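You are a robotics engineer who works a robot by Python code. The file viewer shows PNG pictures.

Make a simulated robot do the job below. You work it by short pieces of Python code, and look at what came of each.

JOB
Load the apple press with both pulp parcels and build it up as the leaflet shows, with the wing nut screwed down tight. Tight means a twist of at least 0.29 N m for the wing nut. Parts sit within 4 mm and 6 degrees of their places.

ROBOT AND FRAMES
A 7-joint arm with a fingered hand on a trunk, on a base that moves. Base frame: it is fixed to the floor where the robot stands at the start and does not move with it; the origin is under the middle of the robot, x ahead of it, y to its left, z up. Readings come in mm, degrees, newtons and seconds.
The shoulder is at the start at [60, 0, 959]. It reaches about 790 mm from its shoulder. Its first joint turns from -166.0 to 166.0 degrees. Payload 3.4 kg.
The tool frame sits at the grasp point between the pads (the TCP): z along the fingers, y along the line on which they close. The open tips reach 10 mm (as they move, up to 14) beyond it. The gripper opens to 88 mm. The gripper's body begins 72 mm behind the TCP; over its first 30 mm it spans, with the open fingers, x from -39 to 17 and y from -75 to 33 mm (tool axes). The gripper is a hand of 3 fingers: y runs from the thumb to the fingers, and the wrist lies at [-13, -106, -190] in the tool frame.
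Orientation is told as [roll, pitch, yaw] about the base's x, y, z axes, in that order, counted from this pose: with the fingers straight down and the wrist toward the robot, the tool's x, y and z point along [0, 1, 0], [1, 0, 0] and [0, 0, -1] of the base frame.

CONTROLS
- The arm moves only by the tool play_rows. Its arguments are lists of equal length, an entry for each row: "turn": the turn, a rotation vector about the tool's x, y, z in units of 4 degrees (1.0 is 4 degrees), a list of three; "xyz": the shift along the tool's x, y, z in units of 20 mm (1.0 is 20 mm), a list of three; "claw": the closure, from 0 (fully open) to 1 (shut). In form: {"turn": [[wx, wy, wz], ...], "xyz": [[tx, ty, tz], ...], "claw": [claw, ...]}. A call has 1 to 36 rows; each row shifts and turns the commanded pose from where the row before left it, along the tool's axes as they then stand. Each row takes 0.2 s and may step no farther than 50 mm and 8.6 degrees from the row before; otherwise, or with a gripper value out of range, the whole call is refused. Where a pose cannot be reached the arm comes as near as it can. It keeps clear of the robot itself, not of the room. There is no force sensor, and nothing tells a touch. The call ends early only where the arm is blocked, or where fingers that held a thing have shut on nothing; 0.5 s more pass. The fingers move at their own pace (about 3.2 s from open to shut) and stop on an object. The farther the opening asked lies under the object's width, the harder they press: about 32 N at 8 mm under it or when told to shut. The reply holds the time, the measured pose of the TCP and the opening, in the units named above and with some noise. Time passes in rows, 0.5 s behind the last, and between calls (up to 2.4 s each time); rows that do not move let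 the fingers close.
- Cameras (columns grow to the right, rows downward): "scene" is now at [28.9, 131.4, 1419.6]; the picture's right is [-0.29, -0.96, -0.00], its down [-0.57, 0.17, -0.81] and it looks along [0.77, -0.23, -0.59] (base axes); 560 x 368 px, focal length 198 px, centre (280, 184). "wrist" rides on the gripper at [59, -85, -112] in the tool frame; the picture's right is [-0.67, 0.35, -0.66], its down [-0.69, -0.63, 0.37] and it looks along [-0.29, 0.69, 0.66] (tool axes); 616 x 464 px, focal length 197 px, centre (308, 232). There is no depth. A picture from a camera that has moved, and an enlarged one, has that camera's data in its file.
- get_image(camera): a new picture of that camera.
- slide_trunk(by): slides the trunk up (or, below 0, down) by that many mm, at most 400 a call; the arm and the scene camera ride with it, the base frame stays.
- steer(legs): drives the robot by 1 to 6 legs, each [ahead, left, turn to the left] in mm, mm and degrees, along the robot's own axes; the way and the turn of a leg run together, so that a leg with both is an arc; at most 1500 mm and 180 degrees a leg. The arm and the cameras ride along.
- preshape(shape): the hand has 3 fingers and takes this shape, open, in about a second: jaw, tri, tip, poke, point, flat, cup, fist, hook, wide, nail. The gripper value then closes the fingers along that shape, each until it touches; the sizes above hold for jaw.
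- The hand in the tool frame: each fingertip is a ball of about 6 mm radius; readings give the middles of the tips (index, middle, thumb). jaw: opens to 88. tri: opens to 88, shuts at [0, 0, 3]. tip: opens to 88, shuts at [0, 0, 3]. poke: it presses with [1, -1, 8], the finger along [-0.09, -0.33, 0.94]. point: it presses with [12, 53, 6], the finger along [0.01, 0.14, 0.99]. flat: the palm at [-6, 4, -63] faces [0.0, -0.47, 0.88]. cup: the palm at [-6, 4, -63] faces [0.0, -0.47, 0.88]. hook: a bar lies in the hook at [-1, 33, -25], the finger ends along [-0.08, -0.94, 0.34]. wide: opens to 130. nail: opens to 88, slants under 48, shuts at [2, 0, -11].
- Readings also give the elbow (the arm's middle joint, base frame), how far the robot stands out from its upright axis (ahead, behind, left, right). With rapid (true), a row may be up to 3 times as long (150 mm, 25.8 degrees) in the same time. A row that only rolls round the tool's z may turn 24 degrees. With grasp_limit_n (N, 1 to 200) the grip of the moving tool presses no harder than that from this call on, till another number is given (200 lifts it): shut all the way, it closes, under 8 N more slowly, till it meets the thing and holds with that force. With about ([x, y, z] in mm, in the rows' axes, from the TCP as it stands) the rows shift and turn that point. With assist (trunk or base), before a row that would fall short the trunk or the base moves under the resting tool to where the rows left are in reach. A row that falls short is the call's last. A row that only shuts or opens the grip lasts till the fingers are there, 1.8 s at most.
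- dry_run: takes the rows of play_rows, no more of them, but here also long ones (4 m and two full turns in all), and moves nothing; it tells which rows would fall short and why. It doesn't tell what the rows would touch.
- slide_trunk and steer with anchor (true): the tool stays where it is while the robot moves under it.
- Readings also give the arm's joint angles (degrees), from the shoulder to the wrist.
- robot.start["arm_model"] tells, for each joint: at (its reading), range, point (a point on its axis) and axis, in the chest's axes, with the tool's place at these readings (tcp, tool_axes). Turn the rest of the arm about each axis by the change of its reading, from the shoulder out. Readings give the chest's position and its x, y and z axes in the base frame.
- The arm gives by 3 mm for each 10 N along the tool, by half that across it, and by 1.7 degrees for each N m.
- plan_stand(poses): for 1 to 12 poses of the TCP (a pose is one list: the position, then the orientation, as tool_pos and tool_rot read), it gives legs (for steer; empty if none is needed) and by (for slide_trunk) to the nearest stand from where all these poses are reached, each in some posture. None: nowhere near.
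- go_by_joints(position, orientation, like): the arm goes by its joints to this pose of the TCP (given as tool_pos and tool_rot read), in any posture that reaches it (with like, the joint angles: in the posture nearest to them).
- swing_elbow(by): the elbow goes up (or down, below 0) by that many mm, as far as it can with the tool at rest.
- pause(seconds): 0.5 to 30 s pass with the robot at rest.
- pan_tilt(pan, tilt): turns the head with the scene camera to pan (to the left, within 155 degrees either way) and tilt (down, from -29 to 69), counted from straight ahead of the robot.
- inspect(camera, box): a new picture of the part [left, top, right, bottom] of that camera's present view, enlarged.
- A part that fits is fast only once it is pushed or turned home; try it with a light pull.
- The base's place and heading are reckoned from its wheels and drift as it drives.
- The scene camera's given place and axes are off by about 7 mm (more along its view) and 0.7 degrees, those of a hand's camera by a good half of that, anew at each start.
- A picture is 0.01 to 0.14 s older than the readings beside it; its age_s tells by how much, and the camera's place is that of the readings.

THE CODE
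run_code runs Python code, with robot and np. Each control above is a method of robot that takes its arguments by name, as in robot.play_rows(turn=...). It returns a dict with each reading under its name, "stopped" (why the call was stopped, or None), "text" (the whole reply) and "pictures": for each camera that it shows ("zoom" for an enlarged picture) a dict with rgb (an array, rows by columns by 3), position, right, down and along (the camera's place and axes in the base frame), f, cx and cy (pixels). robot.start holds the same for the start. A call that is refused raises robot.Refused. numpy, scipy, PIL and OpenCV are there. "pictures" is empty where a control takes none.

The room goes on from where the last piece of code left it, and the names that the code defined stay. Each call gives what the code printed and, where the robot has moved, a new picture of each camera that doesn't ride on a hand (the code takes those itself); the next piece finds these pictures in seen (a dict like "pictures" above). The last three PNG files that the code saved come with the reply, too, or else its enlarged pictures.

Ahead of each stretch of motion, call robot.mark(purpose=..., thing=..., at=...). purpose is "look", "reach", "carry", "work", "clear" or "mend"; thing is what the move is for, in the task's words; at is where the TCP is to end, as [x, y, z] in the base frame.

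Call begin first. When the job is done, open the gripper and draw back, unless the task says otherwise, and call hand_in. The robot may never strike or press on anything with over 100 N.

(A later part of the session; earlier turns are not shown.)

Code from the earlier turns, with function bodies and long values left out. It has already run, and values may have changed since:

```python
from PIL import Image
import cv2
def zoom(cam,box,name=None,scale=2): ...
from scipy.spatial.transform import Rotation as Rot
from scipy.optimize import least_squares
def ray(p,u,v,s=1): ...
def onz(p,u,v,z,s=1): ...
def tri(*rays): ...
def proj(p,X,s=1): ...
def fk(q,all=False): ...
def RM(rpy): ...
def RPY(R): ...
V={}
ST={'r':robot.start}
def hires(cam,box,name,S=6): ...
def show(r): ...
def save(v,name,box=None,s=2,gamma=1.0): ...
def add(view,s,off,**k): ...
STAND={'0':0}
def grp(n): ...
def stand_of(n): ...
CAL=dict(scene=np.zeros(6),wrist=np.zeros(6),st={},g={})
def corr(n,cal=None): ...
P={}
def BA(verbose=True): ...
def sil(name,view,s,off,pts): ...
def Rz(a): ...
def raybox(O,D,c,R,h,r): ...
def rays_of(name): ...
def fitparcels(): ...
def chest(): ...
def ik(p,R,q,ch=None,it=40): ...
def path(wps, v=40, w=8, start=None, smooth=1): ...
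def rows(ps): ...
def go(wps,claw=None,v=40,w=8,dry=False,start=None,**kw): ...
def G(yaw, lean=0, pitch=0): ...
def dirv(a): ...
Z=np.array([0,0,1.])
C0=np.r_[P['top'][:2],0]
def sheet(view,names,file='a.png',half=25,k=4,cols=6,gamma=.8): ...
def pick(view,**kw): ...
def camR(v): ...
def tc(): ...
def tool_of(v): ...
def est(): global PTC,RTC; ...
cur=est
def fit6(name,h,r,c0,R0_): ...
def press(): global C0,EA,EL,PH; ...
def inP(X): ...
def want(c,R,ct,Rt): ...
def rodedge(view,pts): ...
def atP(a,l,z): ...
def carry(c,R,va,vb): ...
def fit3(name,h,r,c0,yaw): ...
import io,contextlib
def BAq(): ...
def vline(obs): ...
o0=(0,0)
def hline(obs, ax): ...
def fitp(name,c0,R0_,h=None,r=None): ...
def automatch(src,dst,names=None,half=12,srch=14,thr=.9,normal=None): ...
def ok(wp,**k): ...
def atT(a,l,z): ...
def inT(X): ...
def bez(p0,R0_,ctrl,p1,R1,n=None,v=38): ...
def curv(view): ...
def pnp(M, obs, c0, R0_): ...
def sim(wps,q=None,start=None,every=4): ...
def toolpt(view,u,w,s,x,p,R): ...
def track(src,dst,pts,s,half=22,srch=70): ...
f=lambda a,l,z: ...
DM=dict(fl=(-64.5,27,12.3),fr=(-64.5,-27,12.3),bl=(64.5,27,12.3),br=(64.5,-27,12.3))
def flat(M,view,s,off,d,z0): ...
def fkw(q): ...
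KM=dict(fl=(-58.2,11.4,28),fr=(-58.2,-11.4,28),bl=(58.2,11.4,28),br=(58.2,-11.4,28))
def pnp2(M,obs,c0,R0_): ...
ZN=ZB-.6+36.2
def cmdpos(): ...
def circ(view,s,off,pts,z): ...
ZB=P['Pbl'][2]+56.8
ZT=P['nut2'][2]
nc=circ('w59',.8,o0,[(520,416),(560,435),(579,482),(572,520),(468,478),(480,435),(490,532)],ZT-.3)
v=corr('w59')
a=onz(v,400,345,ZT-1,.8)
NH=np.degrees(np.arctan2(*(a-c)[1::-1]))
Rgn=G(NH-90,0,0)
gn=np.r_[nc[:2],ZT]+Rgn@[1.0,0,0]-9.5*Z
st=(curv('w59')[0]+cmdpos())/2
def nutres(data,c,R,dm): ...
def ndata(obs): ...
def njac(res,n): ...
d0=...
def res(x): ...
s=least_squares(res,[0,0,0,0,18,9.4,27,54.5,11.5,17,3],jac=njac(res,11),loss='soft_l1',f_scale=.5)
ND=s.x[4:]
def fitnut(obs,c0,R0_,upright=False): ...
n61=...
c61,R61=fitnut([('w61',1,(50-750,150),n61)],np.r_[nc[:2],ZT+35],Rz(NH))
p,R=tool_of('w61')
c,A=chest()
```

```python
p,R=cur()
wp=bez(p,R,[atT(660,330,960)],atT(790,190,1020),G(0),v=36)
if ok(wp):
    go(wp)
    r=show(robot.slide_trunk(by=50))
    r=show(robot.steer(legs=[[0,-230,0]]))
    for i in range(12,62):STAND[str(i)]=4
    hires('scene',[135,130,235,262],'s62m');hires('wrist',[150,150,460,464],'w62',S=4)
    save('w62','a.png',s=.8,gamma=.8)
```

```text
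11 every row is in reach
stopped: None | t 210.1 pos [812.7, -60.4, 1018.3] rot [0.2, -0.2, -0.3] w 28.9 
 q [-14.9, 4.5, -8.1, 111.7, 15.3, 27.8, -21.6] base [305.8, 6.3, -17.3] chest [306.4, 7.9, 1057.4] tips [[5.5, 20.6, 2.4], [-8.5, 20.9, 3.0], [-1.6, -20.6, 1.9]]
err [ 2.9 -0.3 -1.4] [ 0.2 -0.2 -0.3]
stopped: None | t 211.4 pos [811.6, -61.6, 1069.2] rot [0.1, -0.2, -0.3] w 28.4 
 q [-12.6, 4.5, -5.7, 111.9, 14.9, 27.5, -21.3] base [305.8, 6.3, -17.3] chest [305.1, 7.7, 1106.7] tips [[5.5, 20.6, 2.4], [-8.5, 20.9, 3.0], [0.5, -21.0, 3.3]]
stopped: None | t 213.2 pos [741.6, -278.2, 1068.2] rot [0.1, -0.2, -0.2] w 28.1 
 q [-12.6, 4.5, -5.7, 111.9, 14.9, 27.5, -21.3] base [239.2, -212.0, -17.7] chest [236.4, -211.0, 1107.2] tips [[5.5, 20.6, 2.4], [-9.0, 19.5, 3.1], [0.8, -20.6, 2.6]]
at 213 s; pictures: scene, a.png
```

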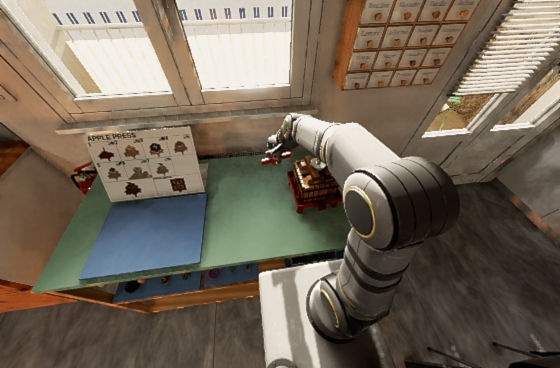

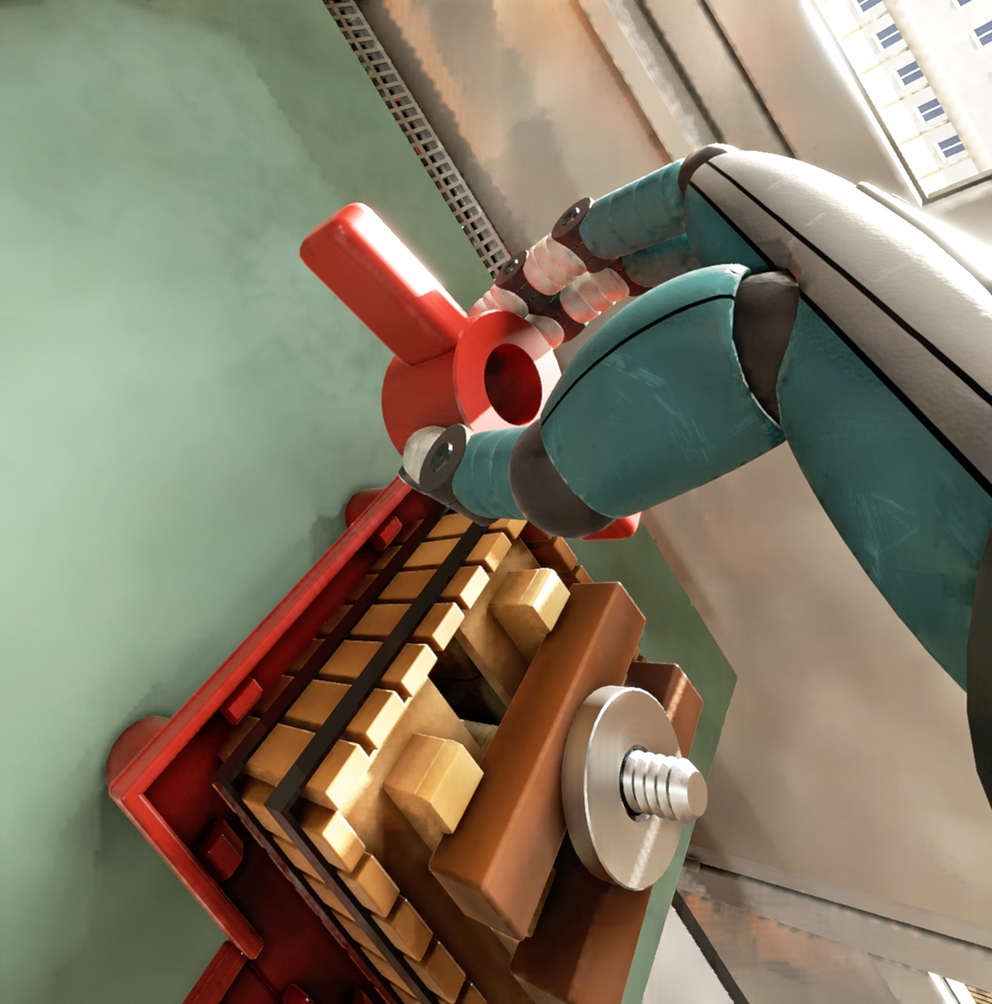

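```python
hires('scene',[255,135,348,220],'s62p')
automatch('s12m','s62m',[n for n in P if n[0]=='A' or n in('LTR','L4tr','L4br','L7br','LAtr','LAbr','matbr','matfr')],srch=20,thr=.85)
automatch('s59','s62p',['top','Pbl','Pfl','NHbl','NBlb','NHfl'],srch=20,thr=.8)
add('w62',.8,o0,top=(699,795),Pfl=(122,796),NHfl=(279,812),Tbr=(737,676))
BAq();print(CAL['g']['w62'])
n62=dict(top=[(496,310),(534,326),(557,360),(453,375),(463,415),(467,326)],hole=[(508,343),(530,355),(543,393),(520,425),(496,410),(484,376)],bot=[(382,405),(391,368),(392,440)],wing=[(355,203),(395,236),(445,292),(325,224),(299,253),(335,297),(385,347),(620,539),(641,520)])
c62,R62=fitnut([('w62',.8,o0,n62)],*carry(c61,R61,'w61','w62'))
top=np.r_[(P['top'][:2]+C0[:2])/2,P['top'][2]]
pt,Rt=want(c62,R62,top+38*Z,Rz(62+90));print(inP(pt),RPY(Rt))
p,R=cur();wp=bez(p,R,[pt+25*Z],pt,Rt,v=30)
if ok(wp):
    go(wp)
    hires('wrist',[90,110,410,464],'w63',S=4);save('w63','a.png',s=.8,gamma=.8)
    hires('scene',[275,135,368,220],'s63');save('s63','b.png',(0,0,420,510),s=2,gamma=.8)
```

```text
s62m 8 matched, mean shift [-2.5  1.9]
s62p 2 matched, mean shift [-1.2  1.8]
cost 463.3 1214 {0: array([-3.88,  2.76,  0.19]), 3: array([-2.07,  1.75,  0.  ]), 4: array([-2.22,  1.47,  0.06])} ["w16 1.25 [('matfl', 3.5)]", "w19 1.71 [('LTR', 3.3), ('Atl', 4.3)]", "w27 1.88 [('FLol', 3.2)]", "w30 1.91 [('matfr', 3.4)]", "w35 1.78 [('Abr', 3.8)]", "w37 1.63 [('NHfl', 3.4)]", "w38 1.71 [('NHfl', 3.2), ('FLil', 3.3)]", "w45 1.99 [('top', 3.5)]", "w57 1.89 [('NHbl', 3.6)]", "w7 1.83 [('LBof', 4.7)]", "w9 1.89 [('L7br', 3.7)]"]
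press [ 714.5 -451.     0. ] -15.0 top [ 714.7 -451.4 1014. ] rim 854.9
[-0.   0.   0.2 -0.1  0.  -0. ]
nut top [ 740.2 -281.4 1074.9] inP [ -19.1  170.5 1074.9] rpy [ 0.2 -2.6 88.7] rms 0.16
[  -2.2    1.1 1044.6] [-2.4 -0.4 63.1]
11 every row is in reach
stopped: None | t 216.5 pos [712.6, -452.1, 1046.2] rot [-2.6, -0.7, 62.9] w 28.2 
 q [19.8, 37.6, -4.8, 69.7, 40.2, 83.4, -113.9] base [239.3, -211.8, -17.7] chest [235.4, -212.4, 1108.1] tips [[5.5, 20.6, 2.4], [-9.0, 19.5, 3.1], [0.8, -20.6, 2.6]]
err [ 0.  -1.7  1.1] [ 0.1 -0.3 -0.2]
at 216 s; pictures: scene, a.png, b.png
```

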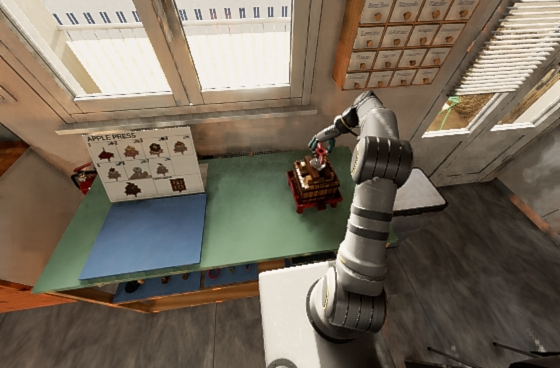

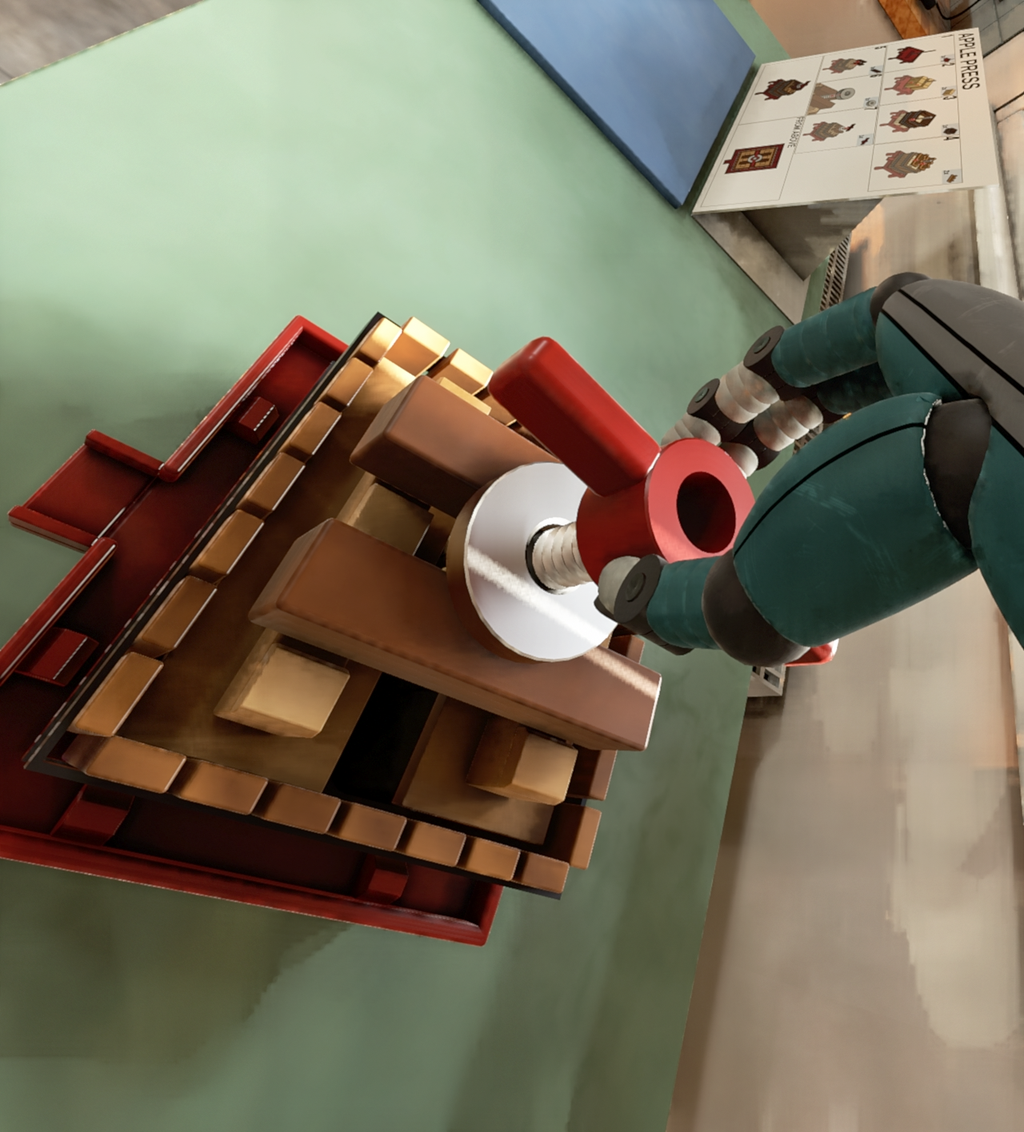

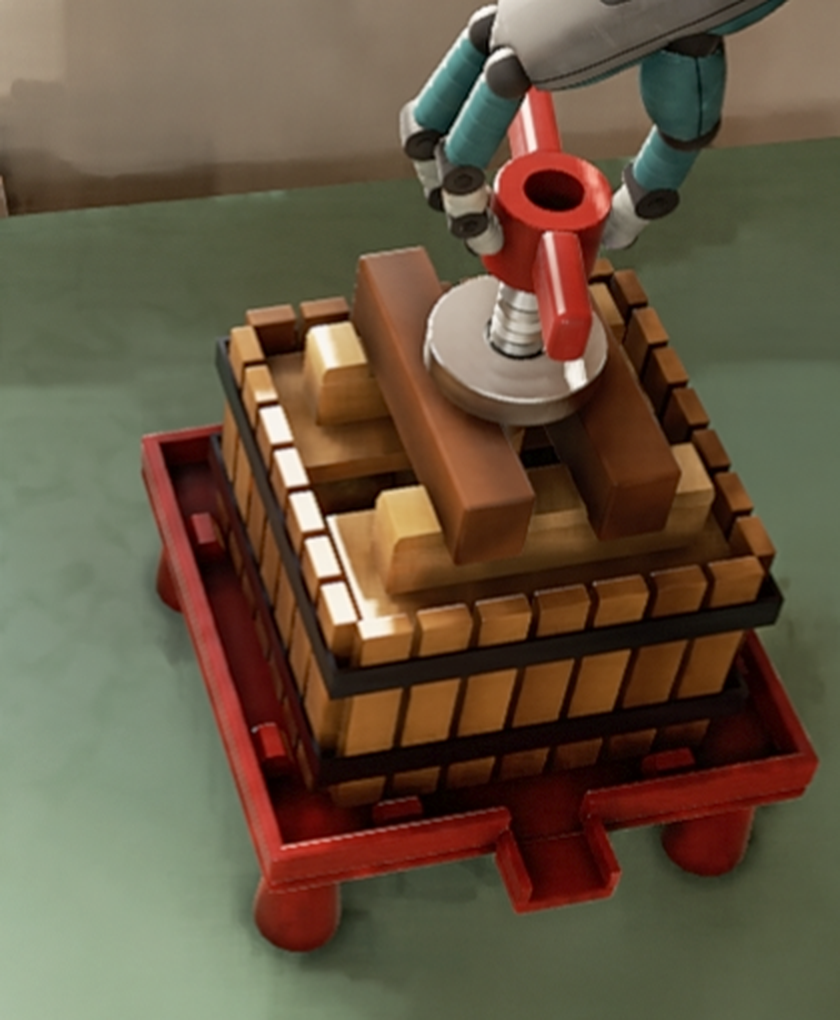

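```python
add('w63',.8,o0,Pfl=(299,314),Pbr=(485,946),NHfl=(378,311),NHfr=(21,768),NBfr=(68,731),FRil=(86,639),FRir=(54,680),matbr=(682,208),Ac=(755,159),LTR=(1000,185))
add('s63',2,o0,Pbl=(142,436),Pfr=(818,760),Pfl=(273,857),NHbl=(219,339),NHfl=(331,671),NHfr=(783,596),NBlb=(229,328))
def BAq():
    f=io.StringIO()
    with contextlib.redirect_stdout(f): BA([])
    L=f.getvalue().split('\n');print(L[0],[s for s in L[4].split('; ') if "('" in s and int(grp(s)[1:])>=62]);press()
BAq();print(CAL['g']['w63'],CAL['g']['s63'])
n63=dict(top=[(690,438),(728,455),(752,492),(645,505),(655,545),(660,455)],hole=[(701,471),(723,483),(737,522),(714,554),(690,540),(676,505)],bot=[(575,533),(584,497),(585,570)],wing=[(545,336),(586,369),(636,423),(515,357),(488,388),(525,431),(578,479),(812,665),(836,643)])
s63=dict(top=[(550,152),(493,187),(611,194),(590,165)],hole=[(552,170),(523,188),(585,193),(556,212)],bot=[(500,282)],wing=[(548,345),(570,360),(589,320),(540,305),(552,100),(510,135)])
c63,R63=fitnut([('w63',.8,o0,n63)],*carry(c62,R62,'w62','w63'))
c63,R63=fitnut([('w63',.8,o0,n63),('s63',2,o0,s63)],c63,R63);print('bottom',inP(c63-27.3*R63[:,2]),inP(P['top']))
rodedge('w63',[(566/.8,524/.8),(574/.8,588/.8)]);rodedge('s63',[(496/2,300/2),(491/2,335/2),(542/2,342/2)])
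print('cmd',inP(cmdpos()),'meas',inP(cur()[0]),'vis',inP(curv('w63')[0]))
```

```text
cost 488.9 1248 ["w63 2.07 [('NHfr', 3.4), ('matbr', 4.1)]"]
press [ 715.1 -451.3    0. ] -14.91 top [ 715.2 -451.7 1014. ] rim 854.9
[-0.2 -0.1  0.1  0.1 -0.   0.1] [ 0.   0.2 -0.1 -0.   0.   0. ]
nut top [ 714.2 -451.1 1053.3] inP [  -1.    -0.1 1053.3] rpy [ -0.6   0.6 153.3] rms 0.20
nut top [ 713.7 -451.3 1053.6] inP [  -1.4   -0.3 1053.6] rpy [ -0.5   0.5 153.2] rms 0.43
bottom [  -1.1   -0.2 1026.3] [   0.2   -0.4 1014. ]
rod edge -9.17 998.7
rod edge 8.87 995.0
rod edge -9.02 1002.3
rod edge -8.36 986.4
rod edge 8.26 987.6
cmd [  -2.9    0.5 1043.9] meas [  -2.5   -0.4 1045.7] vis [  -3.1    0.9 1045. ]
at 216 s; pictures: scene
```

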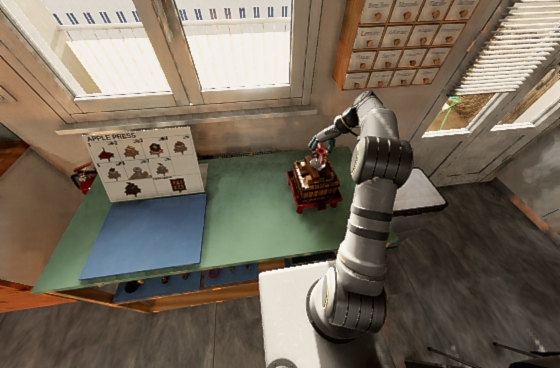

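```python
top=np.r_[(P['top'][:2]+C0[:2])/2,P['top'][2]]
pt,Rt=want(c63,R63,top+27.3*Z,Rz(153.2))
go([(pt+4*Z,Rt,4),(pt-7*Z,Rt,2.5)])
def nutlook(n,prev,cprev,Rprev,showit=True):
    hires('wrist',[90,110,410,464],'w%d'%n,S=4);hires('scene',[275,135,368,220],'s%d'%n)
    automatch('s63','s%d'%n)
    track('w63','w%d'%n,dict(hole=(706,512),wing=(520,360),wing2=(820,655)),.8,srch=60,half=45)
    a=(255*(V['w%d'%n]['rgb'][350:950,500:1100]/255.)**.8).astype(np.uint8);b=cv2.resize((255*(V['s%d'%n]['rgb'][0:300,120:420]/255.)**.8).astype(np.uint8),None,fx=2,fy=2,interpolation=cv2.INTER_CUBIC)
    Image.fromarray(np.hstack([a,b])).save('a.png')
nutlook(64,63,c63,R63);automatch('w63','w64',thr=.85,srch=20);BAq()
c,R=carry(c63,R63,'w63','w64');print('if rigid',inP(c))
```

```text
stopped: None | t 218.3 pos [714.7, -449.9, 1028.8] rot [-2.2, -0.2, 63.0] w 29.1 
 q [19.5, 38.9, -4.6, 70.5, 39.9, 81.5, -114.6] base [239.3, -211.8, -17.7] chest [234.9, -212.4, 1108.3] tips [[3.9, 19.1, 3.7], [-9.0, 19.5, 3.1], [-0.1, -21.7, 1.6]]
err [0.3 1.5 2.2] [-0.1 -0.   0. ]
s64 7 matched, mean shift [-0.5 -1.2]
[('hole', 5, 1, 0.97), ('wing', 5, 0, 0.94), ('wing2', 3, 2, 0.94)]
w64 8 matched, mean shift [1.9 1.6]
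cost 501.0 1278 ["w63 1.97 [('NHfr', 3.6), ('matbr', 3.7)]"]
press [ 715.4 -451.4    0. ] -14.89 top [ 715.5 -451.8 1014. ] rim 855.0
if rigid [  -0.7    0.3 1037.1]
at 218 s; pictures: scene, a.png
```

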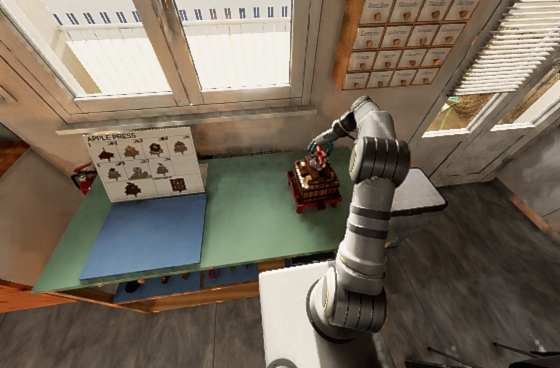

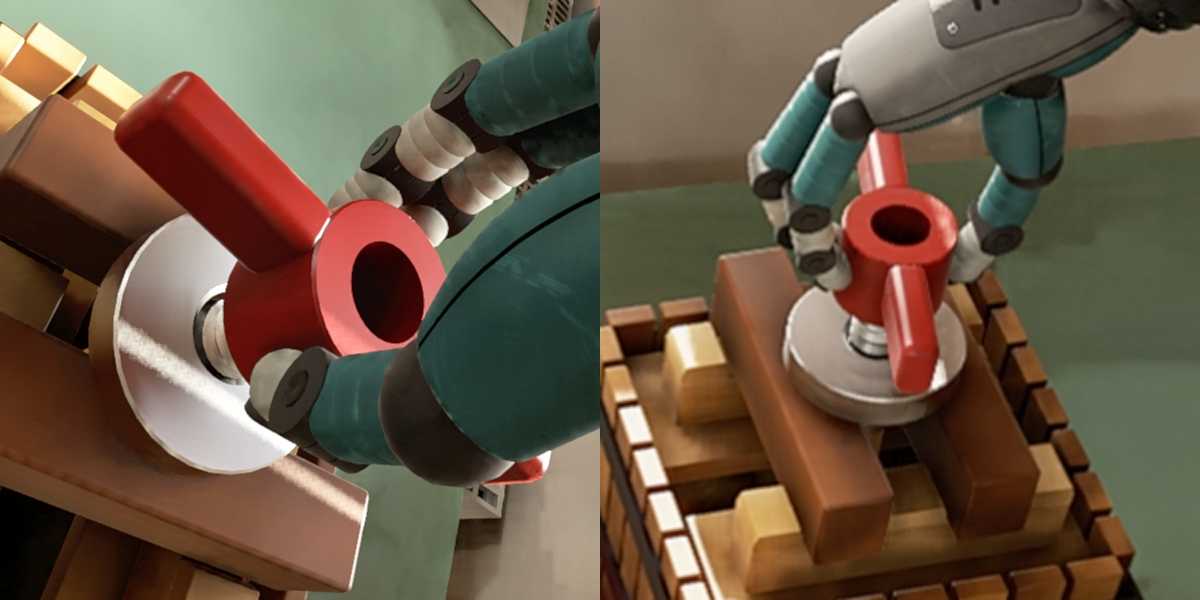

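```python
def shifted(d,dx,dy): return {k:[(u+dx,w+dy) for u,w in v] for k,v in d.items()}
def nut_s(n,c0):
    # dark bore in the scene view -> height, assuming it is on the axis
    v=corr('s%d'%n);u,w=proj(v,c0)[0];r=34;x,y=int(u),int(w);a=v['rgb'][y-r:y+r,x-r:x+r].astype(float)
    m=(a[...,0]<75).astype(np.uint8);k,lab=cv2.connectedComponents(m);l=lab[r,r]
    yy,xx=np.nonzero(lab==l);u,w=xx.mean()+.5+x-r,yy.mean()+.5+y-r
    o,d=ray(v,u,w);t=(top-o)[:2]@d[:2]/(d[:2]@d[:2]);print('bore px',round(u,1),round(w,1),len(xx),'on axis ->',inP(o+t*d))
nut_s(63,c63);nut_s(64,c)
p,R=cur();go([(p-3.5*Z,R,2)])
nutlook(65,63,c63,R63);automatch('w64','w65',thr=.85,srch=20);BAq()
c,R=carry(c63,R63,'w63','w65');print('if rigid',inP(c));nut_s(65,c)
```

```text
bore px 277.0 95.6 455 on axis -> [  -0.9   -1.5 1051.7]
bore px 270.4 112.9 441 on axis -> [  -0.2   -0.2 1037.1]
stopped: None | t 218.9 pos [713.4, -451.2, 1027.9] rot [-2.4, -0.1, 62.8] w 29.6 
 q [19.5, 38.9, -4.6, 70.8, 39.9, 81.2, -114.8] base [239.3, -211.8, -17.7] chest [234.5, -210.4, 1107.7] tips [[3.9, 19.1, 3.7], [-8.7, 19.7, 1.9], [-0.1, -21.7, 1.6]]
err [-1.1 -0.7  2.3] [-0.1 -0.2 -0.2]
s65 7 matched, mean shift [-0.3 -0.9]
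[('hole', 9, 1, 0.95), ('wing', 10, -1, 0.94), ('wing2', 6, 2, 0.94)]
w65 8 matched, mean shift [-1.8  1.7]
cost 512.2 1308 ["w63 1.84 [('NHfr', 3.6), ('matbr', 3.2)]"]
press [ 715.4 -451.5    0. ] -14.91 top [ 715.4 -451.8 1014. ] rim 855.0
if rigid [  -1.1    0.3 1035.9]
bore px 270.2 112.7 442 on axis -> [  -0.2   -0.2 1037.1]
at 219 s; pictures: scene, a.png
```

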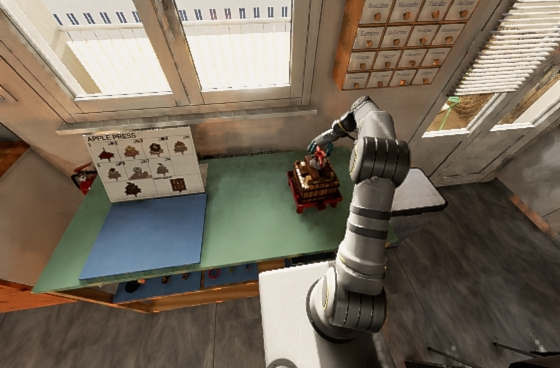

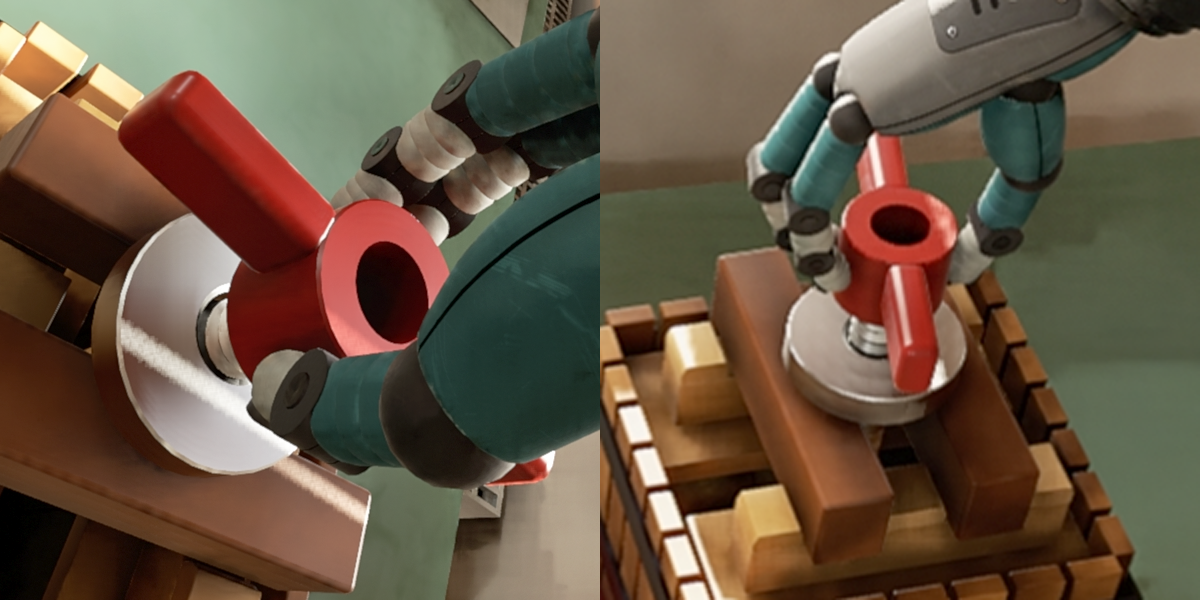

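```python
def turn(deg,dz,step=7.5,claw=None,**kw):
    p,R=cur();n=int(np.ceil(abs(deg)/step));ax=np.r_[top[:2],0]
    wp=[(ax+Rz(deg*i/n)@(p-ax)+dz*i/n*Z,Rz(deg*i/n)@R) for i in range(1,n+1)]
    if ok(wp): return go(wp,claw=claw,**kw)
top=np.r_[(P['top'][:2]+C0[:2])/2,P['top'][2]]
robot.mark(purpose='work',thing='wing nut',at=(top+12*Z).tolist())
turn(-105,-0.8)
nutlook(66,63,c63,R63);BAq();c,R=carry(c63,R63,'w63','w66');print('if rigid',inP(c))
save('s66','b.png',s=1.2,gamma=.8)
```

```text
14 every row is in reach
stopped: None | t 222.2 pos [718.8, -449.4, 1026.7] rot [-2.7, -0.2, -41.5] w 30.4 
 q [-37.7, 20.3, -50.4, 108.4, 7.1, 23.0, 11.5] base [239.3, -211.8, -17.7] chest [234.5, -209.9, 1107.3] tips [[3.3, 20.2, 2.1], [-9.5, 20.6, 2.0], [0.0, -20.4, 2.2]]
err [ 1.6  0.3 -0.5] [-0.3  0.1  0.7]
s66 5 matched, mean shift [-0.5 -1. ]
[('hole', 12, -4, 0.82), ('wing', 4, 17, 0.54), ('wing2', 23, -4, 0.83)]
cost 515.8 1318 ["w63 1.84 [('NHfr', 3.6), ('matbr', 3.2)]"]
press [ 715.4 -451.5    0. ] -14.91 top [ 715.5 -451.9 1014. ] rim 855.0
if rigid [   1.4    1.4 1034. ]
at 222 s; pictures: scene, a.png, b.png
```

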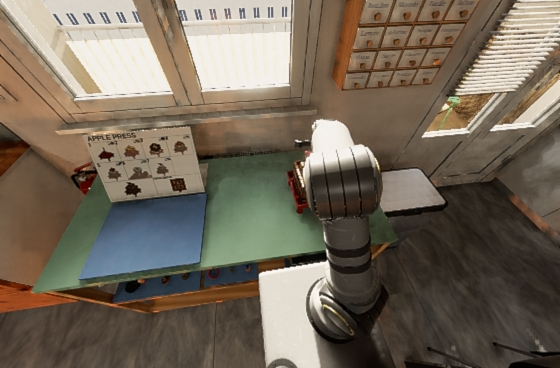

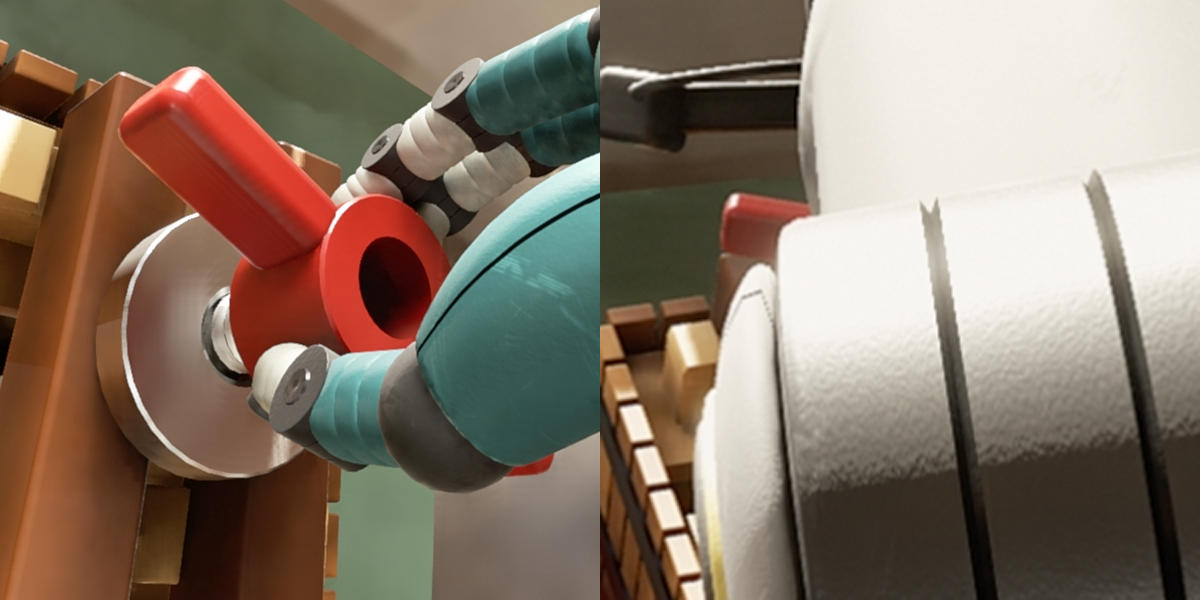

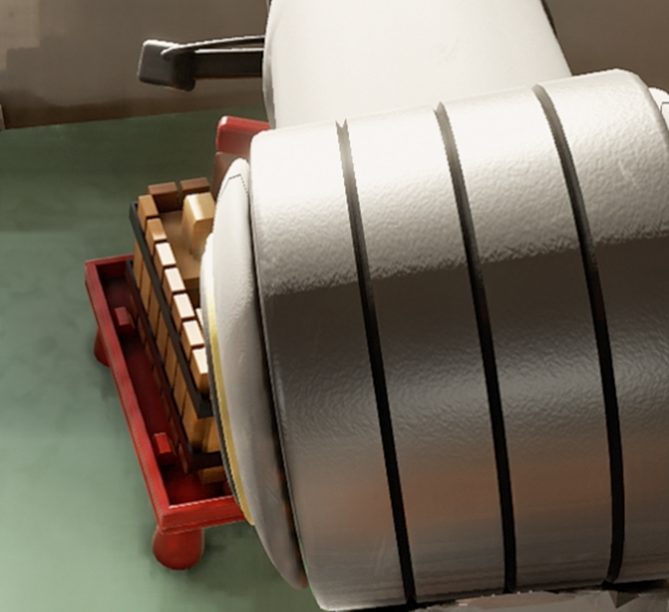

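```python
automatch('w56','w66',thr=.8,srch=20);BAq()
of=(500,350)
n65=dict(top=[(372,200),(420,222),(450,270),(316,283),(328,333),(335,220)],hole=[(386,241),(414,256),(431,305),(402,344),(372,326),(355,283)],bot=[(228,318),(239,272),(240,364)],wing=[(192,70),(243,111),(305,178),(154,96),(118,134),(165,188),(231,248),(521,483),(551,456)])
n66=dict(top=[(376,195),(424,219),(451,265),(319,277),(331,328),(338,215)],hole=[(389,236),(417,252),(433,295),(405,340),(375,321),(358,278)],bot=[(230,312),(242,267),(242,359)],wing=[(195,67),(246,108),(308,175),(157,92),(119,130),(166,184),(233,245),(523,476),(553,455)])
fitnut([('w65',1,of,n65)],*carry(c63,R63,'w63','w65'),upright=True)
c66,R66=fitnut([('w66',1,of,n66)],*carry(c63,R63,'w63','w66'),upright=True)
c66,R66=fitnut([('w66',1,of,n66),('s66',2,(120-300,0),dict(wing=[(760,197),(800,203),(721,230),(740,255)]))],c66,R66,upright=True)
```

```text
w66 3 matched, mean shift [ 2.6 -5.2]
cost 523.2 1324 ["w63 1.9 [('NHfr', 3.9), ('matbr', 3.2)]"]
press [ 715.7 -451.7    0. ] -14.91 top [ 715.7 -452.1 1014.1] rim 854.9
nut top [ 716.5 -451.3 1036.9] inP [   0.7    0.6 1036.9] rpy [ -0.1   0.2 153. ] rms 0.27
nut top [ 716.2 -452.1 1035.5] inP [   0.6   -0.3 1035.5] rpy [-0.   0.5 49.2] rms 0.27
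nut top [ 716.2 -451.9 1035.7] inP [   0.5   -0.1 1035.7] rpy [-0.   0.5 49.3] rms 0.28
at 222 s; pictures: none, as the robot has not moved
```

```python
turn(-97,-0.6)
nutlook(67,63,c63,R63);BAq();c,R=carry(c66,R66,'w66','w67');print('if rigid',inP(c),Rot.from_matrix(R).as_euler('xyz',degrees=True))
try: nut_s(67,c)
except Exception as e: print(e)
```

```text
13 every row is in reach
stopped: None | t 225.3 pos [716.6, -454.4, 1024.0] rot [-2.8, -0.5, -138.4] w 29.8 
 q [-29.6, 64.0, -67.3, 56.4, 19.6, 96.2, 97.9] base [239.3, -211.8, -17.7] chest [235.2, -210.3, 1107.0] tips [[4.8, 19.1, 3.3], [-8.9, 19.3, 1.9], [0.8, -22.2, 2.5]]
err [-0.6  1.5 -1.2] [-0.   0.3  0.1]
s67 2 matched, mean shift [-0.5 -0.7]
[('hole', 6, 0, 0.78), ('wing', -42, -60, 0.64), ('wing2', -38, 0, -0.05)]
cost 523.5 1328 ["w63 1.91 [('NHfr', 3.9), ('matbr', 3.2)]"]
press [ 715.7 -451.7    0. ] -14.91 top [ 715.7 -452.1 1014.1] rim 854.9
if rigid [  -1.8    0.2 1035. ] [ -0.2   0.8 -47.6]
bore px 271.0 116.0 462 on axis -> [  -0.3    0.1 1033.9]
at 225 s; pictures: scene, a.png
```

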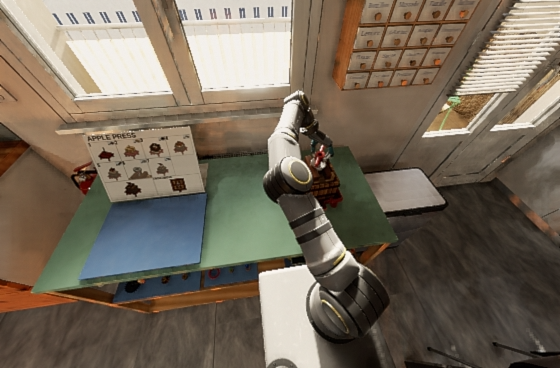

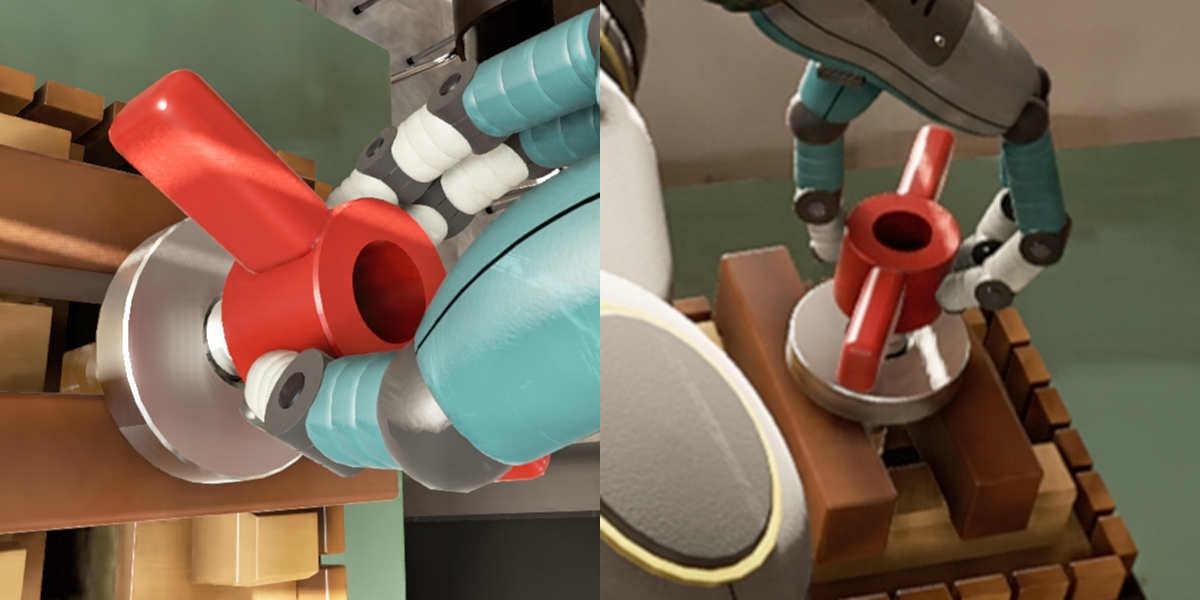

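```python
p,R=cur()
Rc_=G(-17,0,12);pe=atP(-75,-75,1075)
robot.mark(purpose='clear',thing='wing nut',at=pe.tolist())
wp=[(p+.7*Z,R),(p+1.5*Z,R),(p+3*Z,R),(p+12*Z,R),(p+30*Z,R)]+bez(p+30*Z,R,[p+60*Z],pe,Rc_,v=30)
if ok(wp):
    go(wp,claw=.45)
    r=show(robot.preshape(shape='point'));ST['claw']=0.
    hires('wrist',[60,40,410,400],'w68',S=3);save('w68','a.png',s=1,gamma=.8)
    hires('scene',[275,135,368,220],'s68');save('s68','b.png',s=1.2,gamma=.8)
```

```text
24 every row is in reach
stopped: None | t 231.7 pos [621.4, -507.3, 1070.8] rot [0.6, 12.0, -17.2] w 48.0 
 q [-13.2, 13.6, -46.6, 101.5, 30.1, 50.9, -46.5] base [239.3, -211.8, -17.7] chest [233.9, -211.4, 1108.0] tips [[5.3, 29.8, 3.0], [-8.3, 30.3, 3.4], [0.6, -30.9, 2.7]]
err [-1.8 -2.1 -4.2] [ 0.5 -0.2 -0.3]
stopped: None | t 233.3 pos [621.3, -507.4, 1070.8] rot [0.5, 12.0, -17.3] w 0.0 
 q [-13.2, 13.6, -46.6, 101.5, 30.0, 50.8, -46.4] base [239.3, -211.8, -17.7] chest [233.9, -211.4, 1108.0] tips [[12.5, 55.6, -0.9], [-8.0, -6.0, -44.6], [15.5, 34.9, -18.9]]
at 233 s; pictures: scene, a.png, b.png
```

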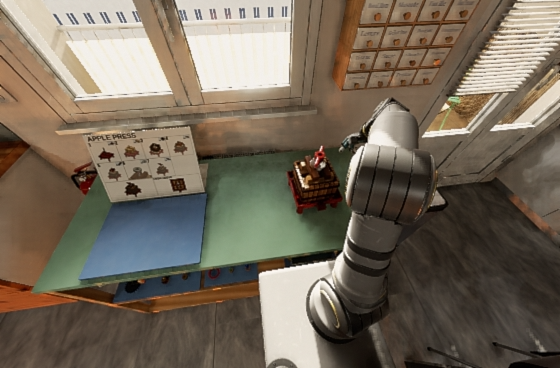

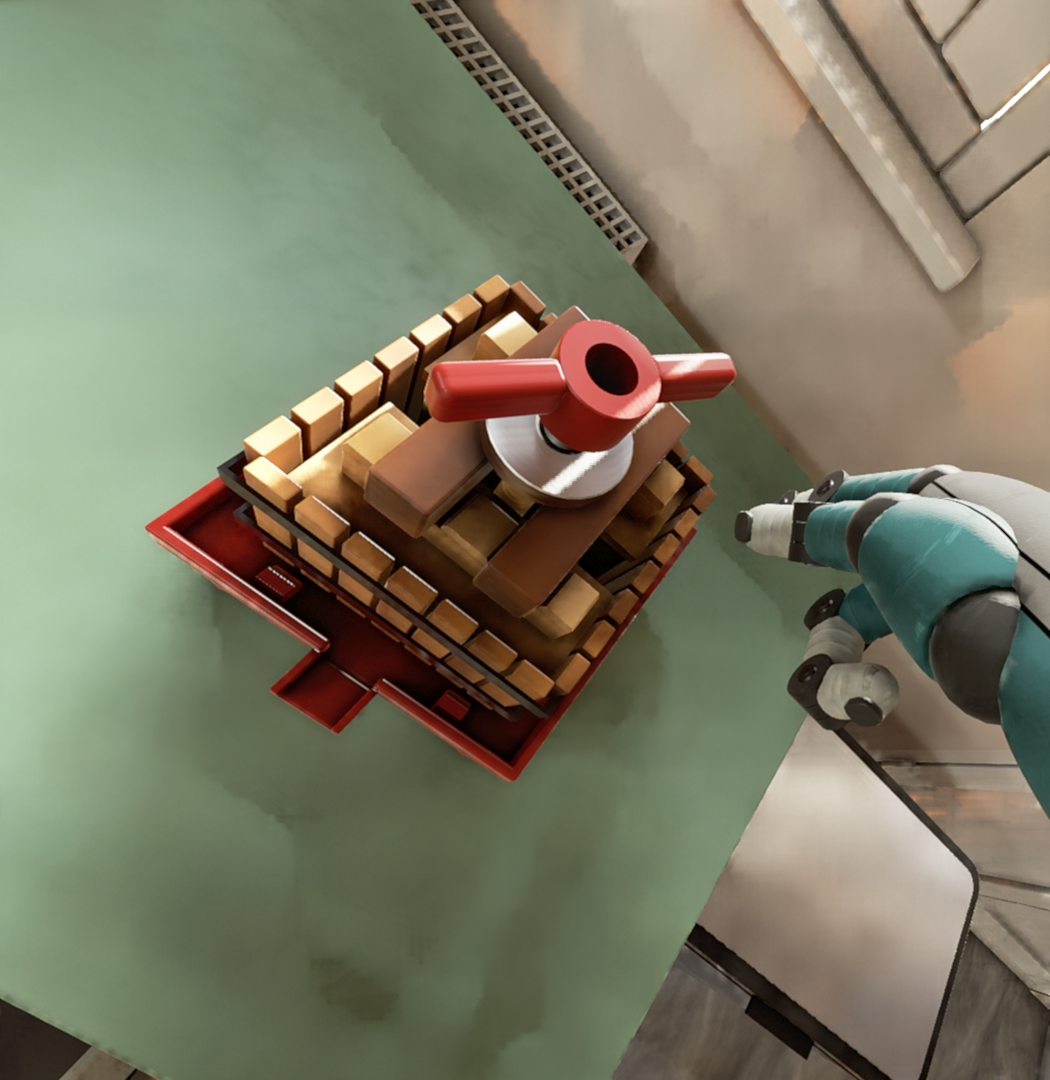

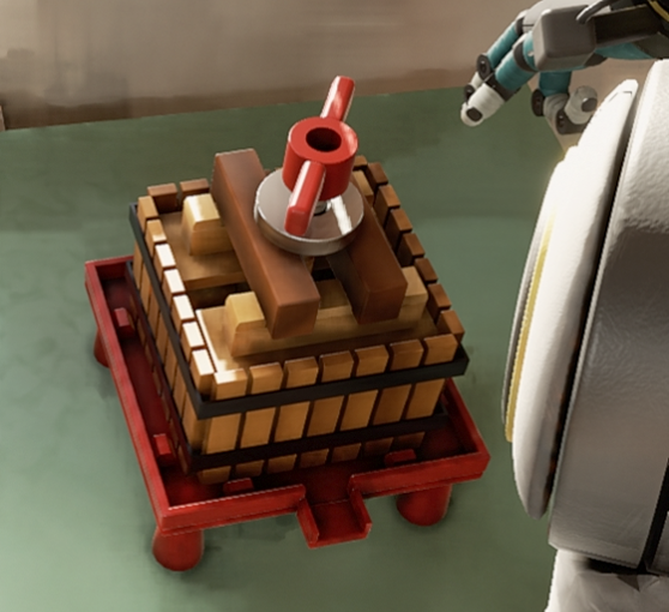

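```python
import inspect as _i
hires('scene',[275,135,368,220],'s69',6);save('s69','a.png',s=2)
hires('wrist',[60,40,410,400],'w69',3);save('w69','b.png',s=1)
Image.fromarray(V['s69']['full']['rgb']).resize((1120,736),Image.LANCZOS).save('c.png')
```

```text
at 233 s; pictures: a.png, b.png, c.png
```

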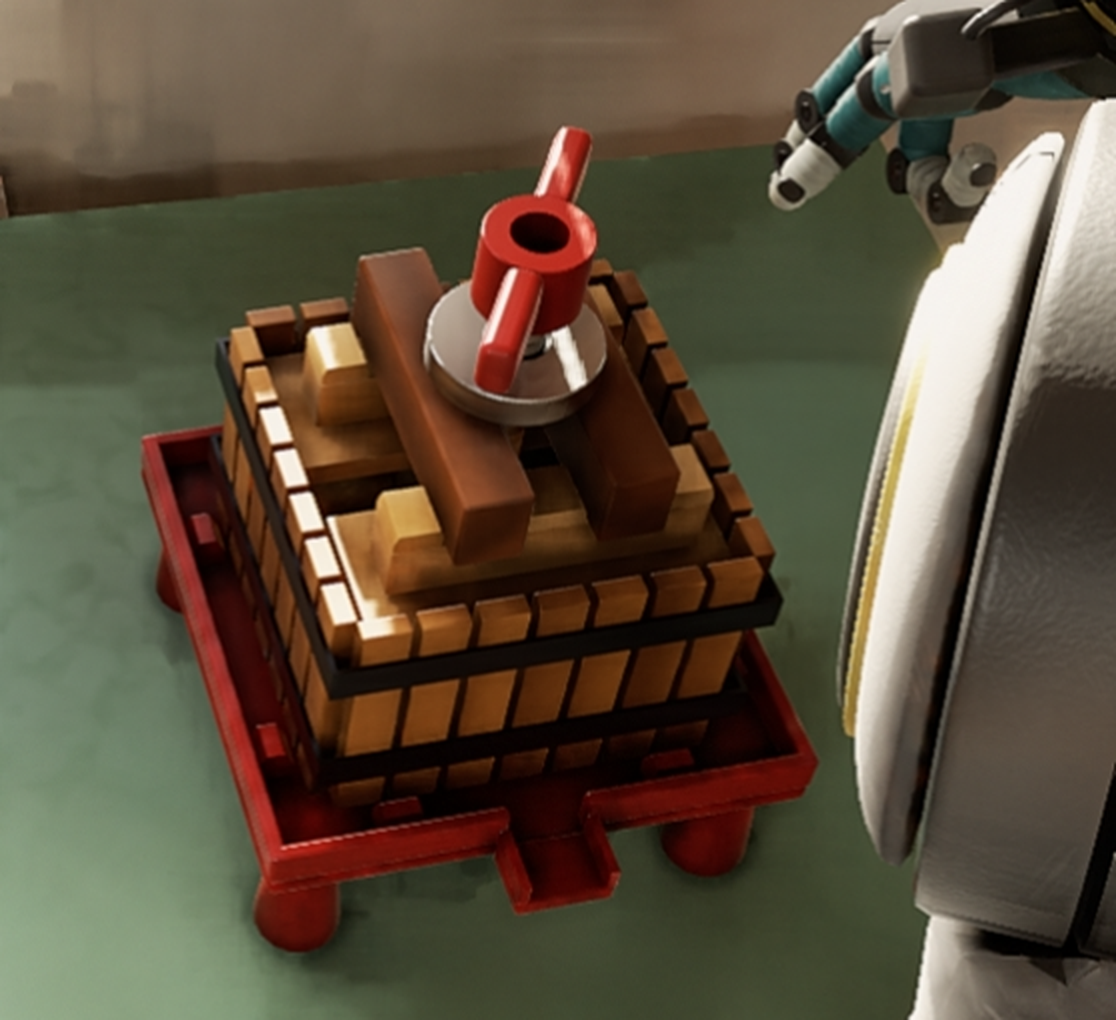

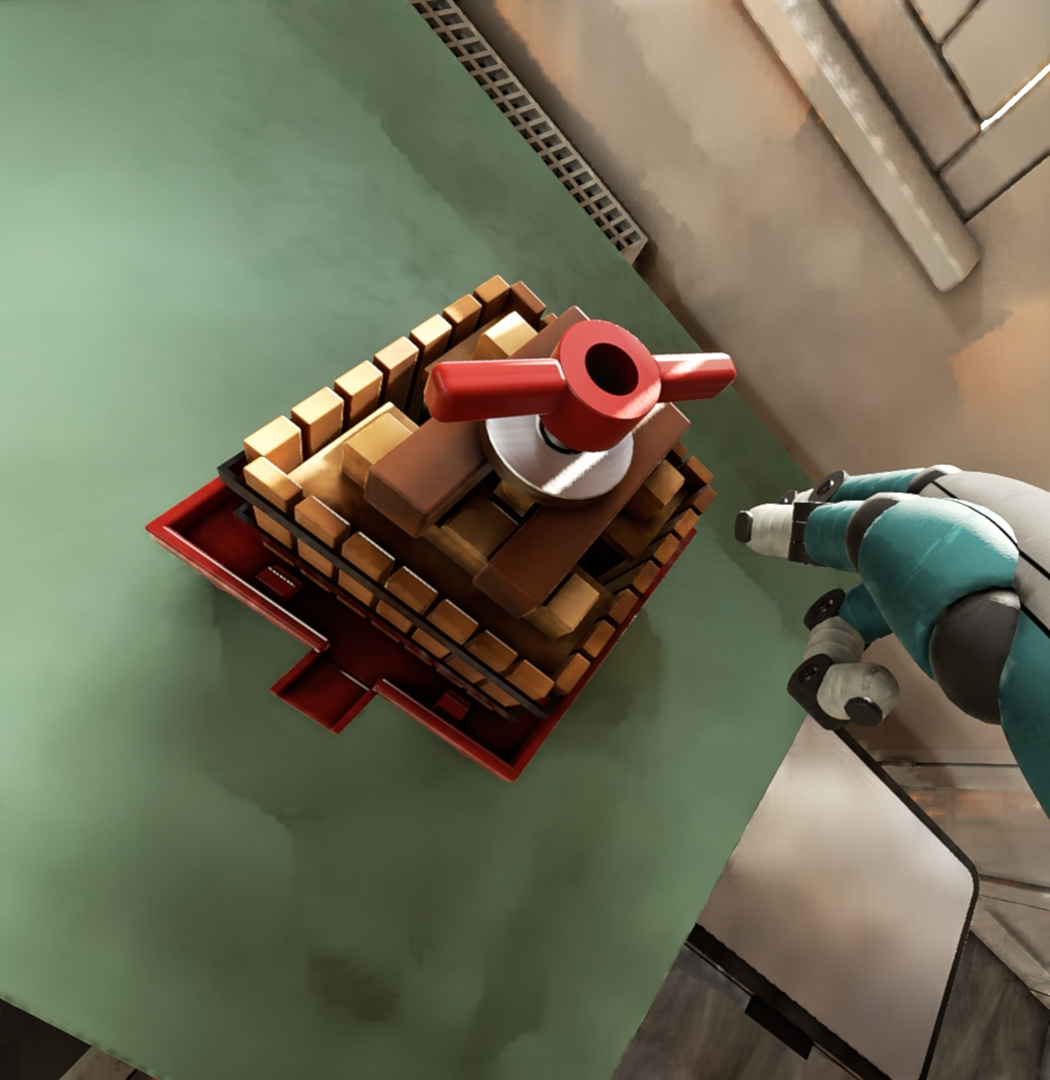

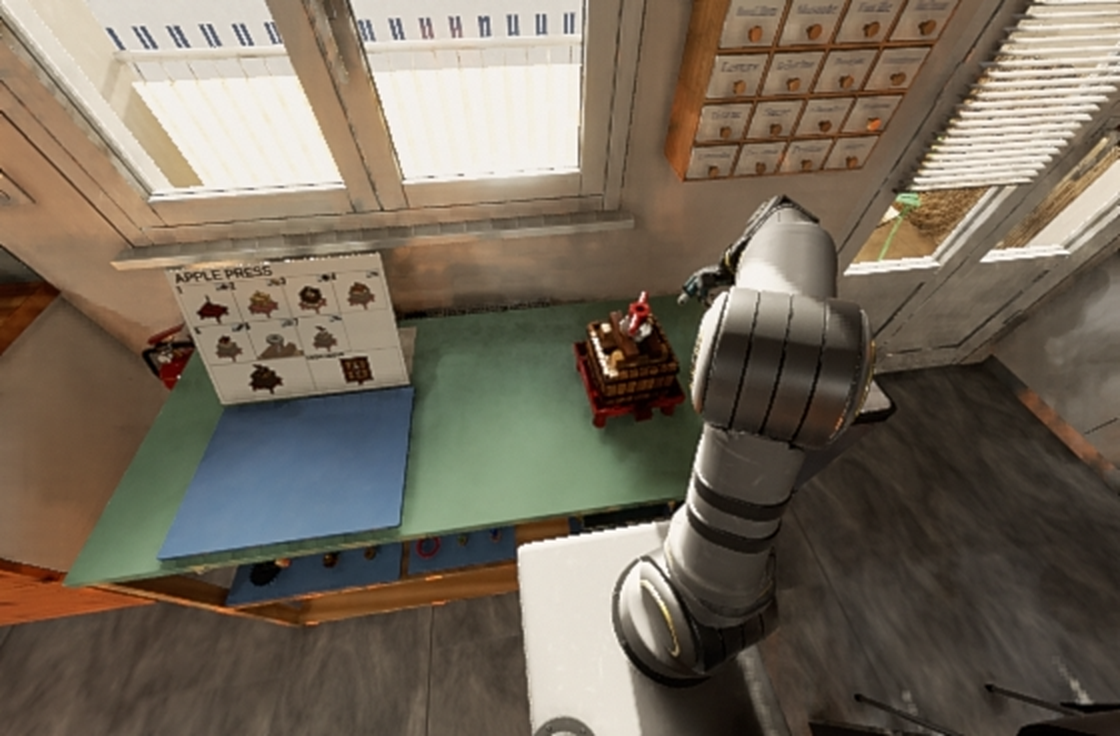

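```python
automatch('s63','s69');BAq()
print({k:np.round(v,1).tolist() for k,v in DM.items()})
print({k:np.round(inP(v),1).tolist() for k,v in P.items() if np.linalg.norm((v-C0)[:2])<200})
save('w69','a.png',box=(330,380,730,790),s=3,gamma=.7)
save('s69','b.png',box=(140,110,400,330),s=5,gamma=.7)
```

```text
s69 7 matched, mean shift [-0.3 -0.4]
cost 526.7 1342 ["w63 1.92 [('NHfr', 3.9), ('matbr', 3.2)]"]
press [ 715.7 -451.7    0. ] -14.9 top [ 715.8 -452.1 1014.1] rim 855.0
{'fl': [-64.5, 27.0, 12.3], 'fr': [-64.5, -27.0, 12.3], 'bl': [64.5, 27.0, 12.3], 'br': [64.5, -27.0, 12.3], 'fl0': [-64.5, 27.0, 2.3], 'fr0': [-64.5, -27.0, 2.3], 'bl0': [64.5, 27.0, 2.3], 'br0': [64.5, -27.0, 2.3], 'f_fl': [-53.5, 9.8, 42.3], 'f_fr': [-53.5, -9.8, 42.3], 'f_bl': [-40.0, 9.8, 42.3], 'f_br': [-40.0, -9.8, 42.3], 'm_fl': [-8.8, 9.8, 42.3], 'm_fr': [-8.8, -9.8, 42.3], 'm_bl': [8.8, 9.8, 42.3], 'm_br': [8.8, -9.8, 42.3], 'b_fl': [40.0, 9.8, 42.3], 'b_fr': [40.0, -9.8, 42.3], 'b_bl': [53.5, 9.8, 42.3], 'b_br': [53.5, -9.8, 42.3]}
{'Pbl': [98.6, 99.3, 855.0], 'Pbr': [99.0, -98.6, 854.8], 'Pfr': [-99.3, -98.6, 854.5], 'Pfl': [-98.8, 99.2, 855.1], 'top': [0.1, -0.3, 1014.1], 'Rbl': [6.5, 61.8, 856.4], 'Rfl': [-5.6, 61.8, 856.5], 'Rbr': [6.1, -62.2, 856.6], 'Rfr': [-5.9, -61.9, 857.0], 'Rfl0': [-8.7, 61.5, 839.2], 'Rfr0': [-9.9, -62.1, 841.4], 'LBob': [57.6, 89.8, 852.2], 'LBib': [57.1, 83.6, 852.6], 'LBif': [43.6, 83.3, 852.4], 'LBof': [43.4, 90.3, 852.2], 'LFob': [-42.7, 90.6, 852.5], 'LFib': [-42.9, 83.5, 852.7], 'LFif': [-56.6, 83.5, 852.6], 'LFof': [-56.4, 90.2, 852.1], 'RBib': [56.7, -83.6, 852.6], 'RBob': [56.8, -90.3, 852.6], 'RBof': [43.4, -90.2, 852.5], 'RBif': [43.3, -83.5, 852.6], 'RFib': [-43.1, -83.1, 852.3], 'RFob': [-42.8, -90.4, 852.5], 'RFof': [-56.8, -90.2, 852.6], 'RFif':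 [-57.1, -82.8, 852.6], 'FLil': [-83.3, 56.7, 852.6], 'FLir': [-83.3, 43.4, 852.8], 'FLor': [-89.7, 43.3, 852.6], 'FLol': [-89.6, 57.5, 852.7], 'FRil': [-83.3, -42.8, 852.4], 'FRir': [-83.2, -56.1, 852.8], 'FRor': [-89.7, -56.7, 852.5], 'FRol': [-89.8, -42.7, 852.6], 'NHbl': [79.3, 78.1, 924.9], 'NBlb': [69.4, 76.2, 938.6], 'NHfl': [-76.4, 79.1, 925.0], 'NBlf': [-64.2, 72.8, 934.6], 'NBfl': [-73.8, 71.6, 941.0], 'NBfr': [-74.8, -67.9, 938.2], 'NHfr': [-76.8, -77.0, 925.1], 'Lbl': [58.2, 33.3, 977.8], 'Lbr': [57.4, 11.3, 979.0], 'Lfr': [-58.2, 11.8, 976.9], 'Lfl': [-57.9, 34.9, 977.4]}
at 233 s; pictures: a.png, b.png
```

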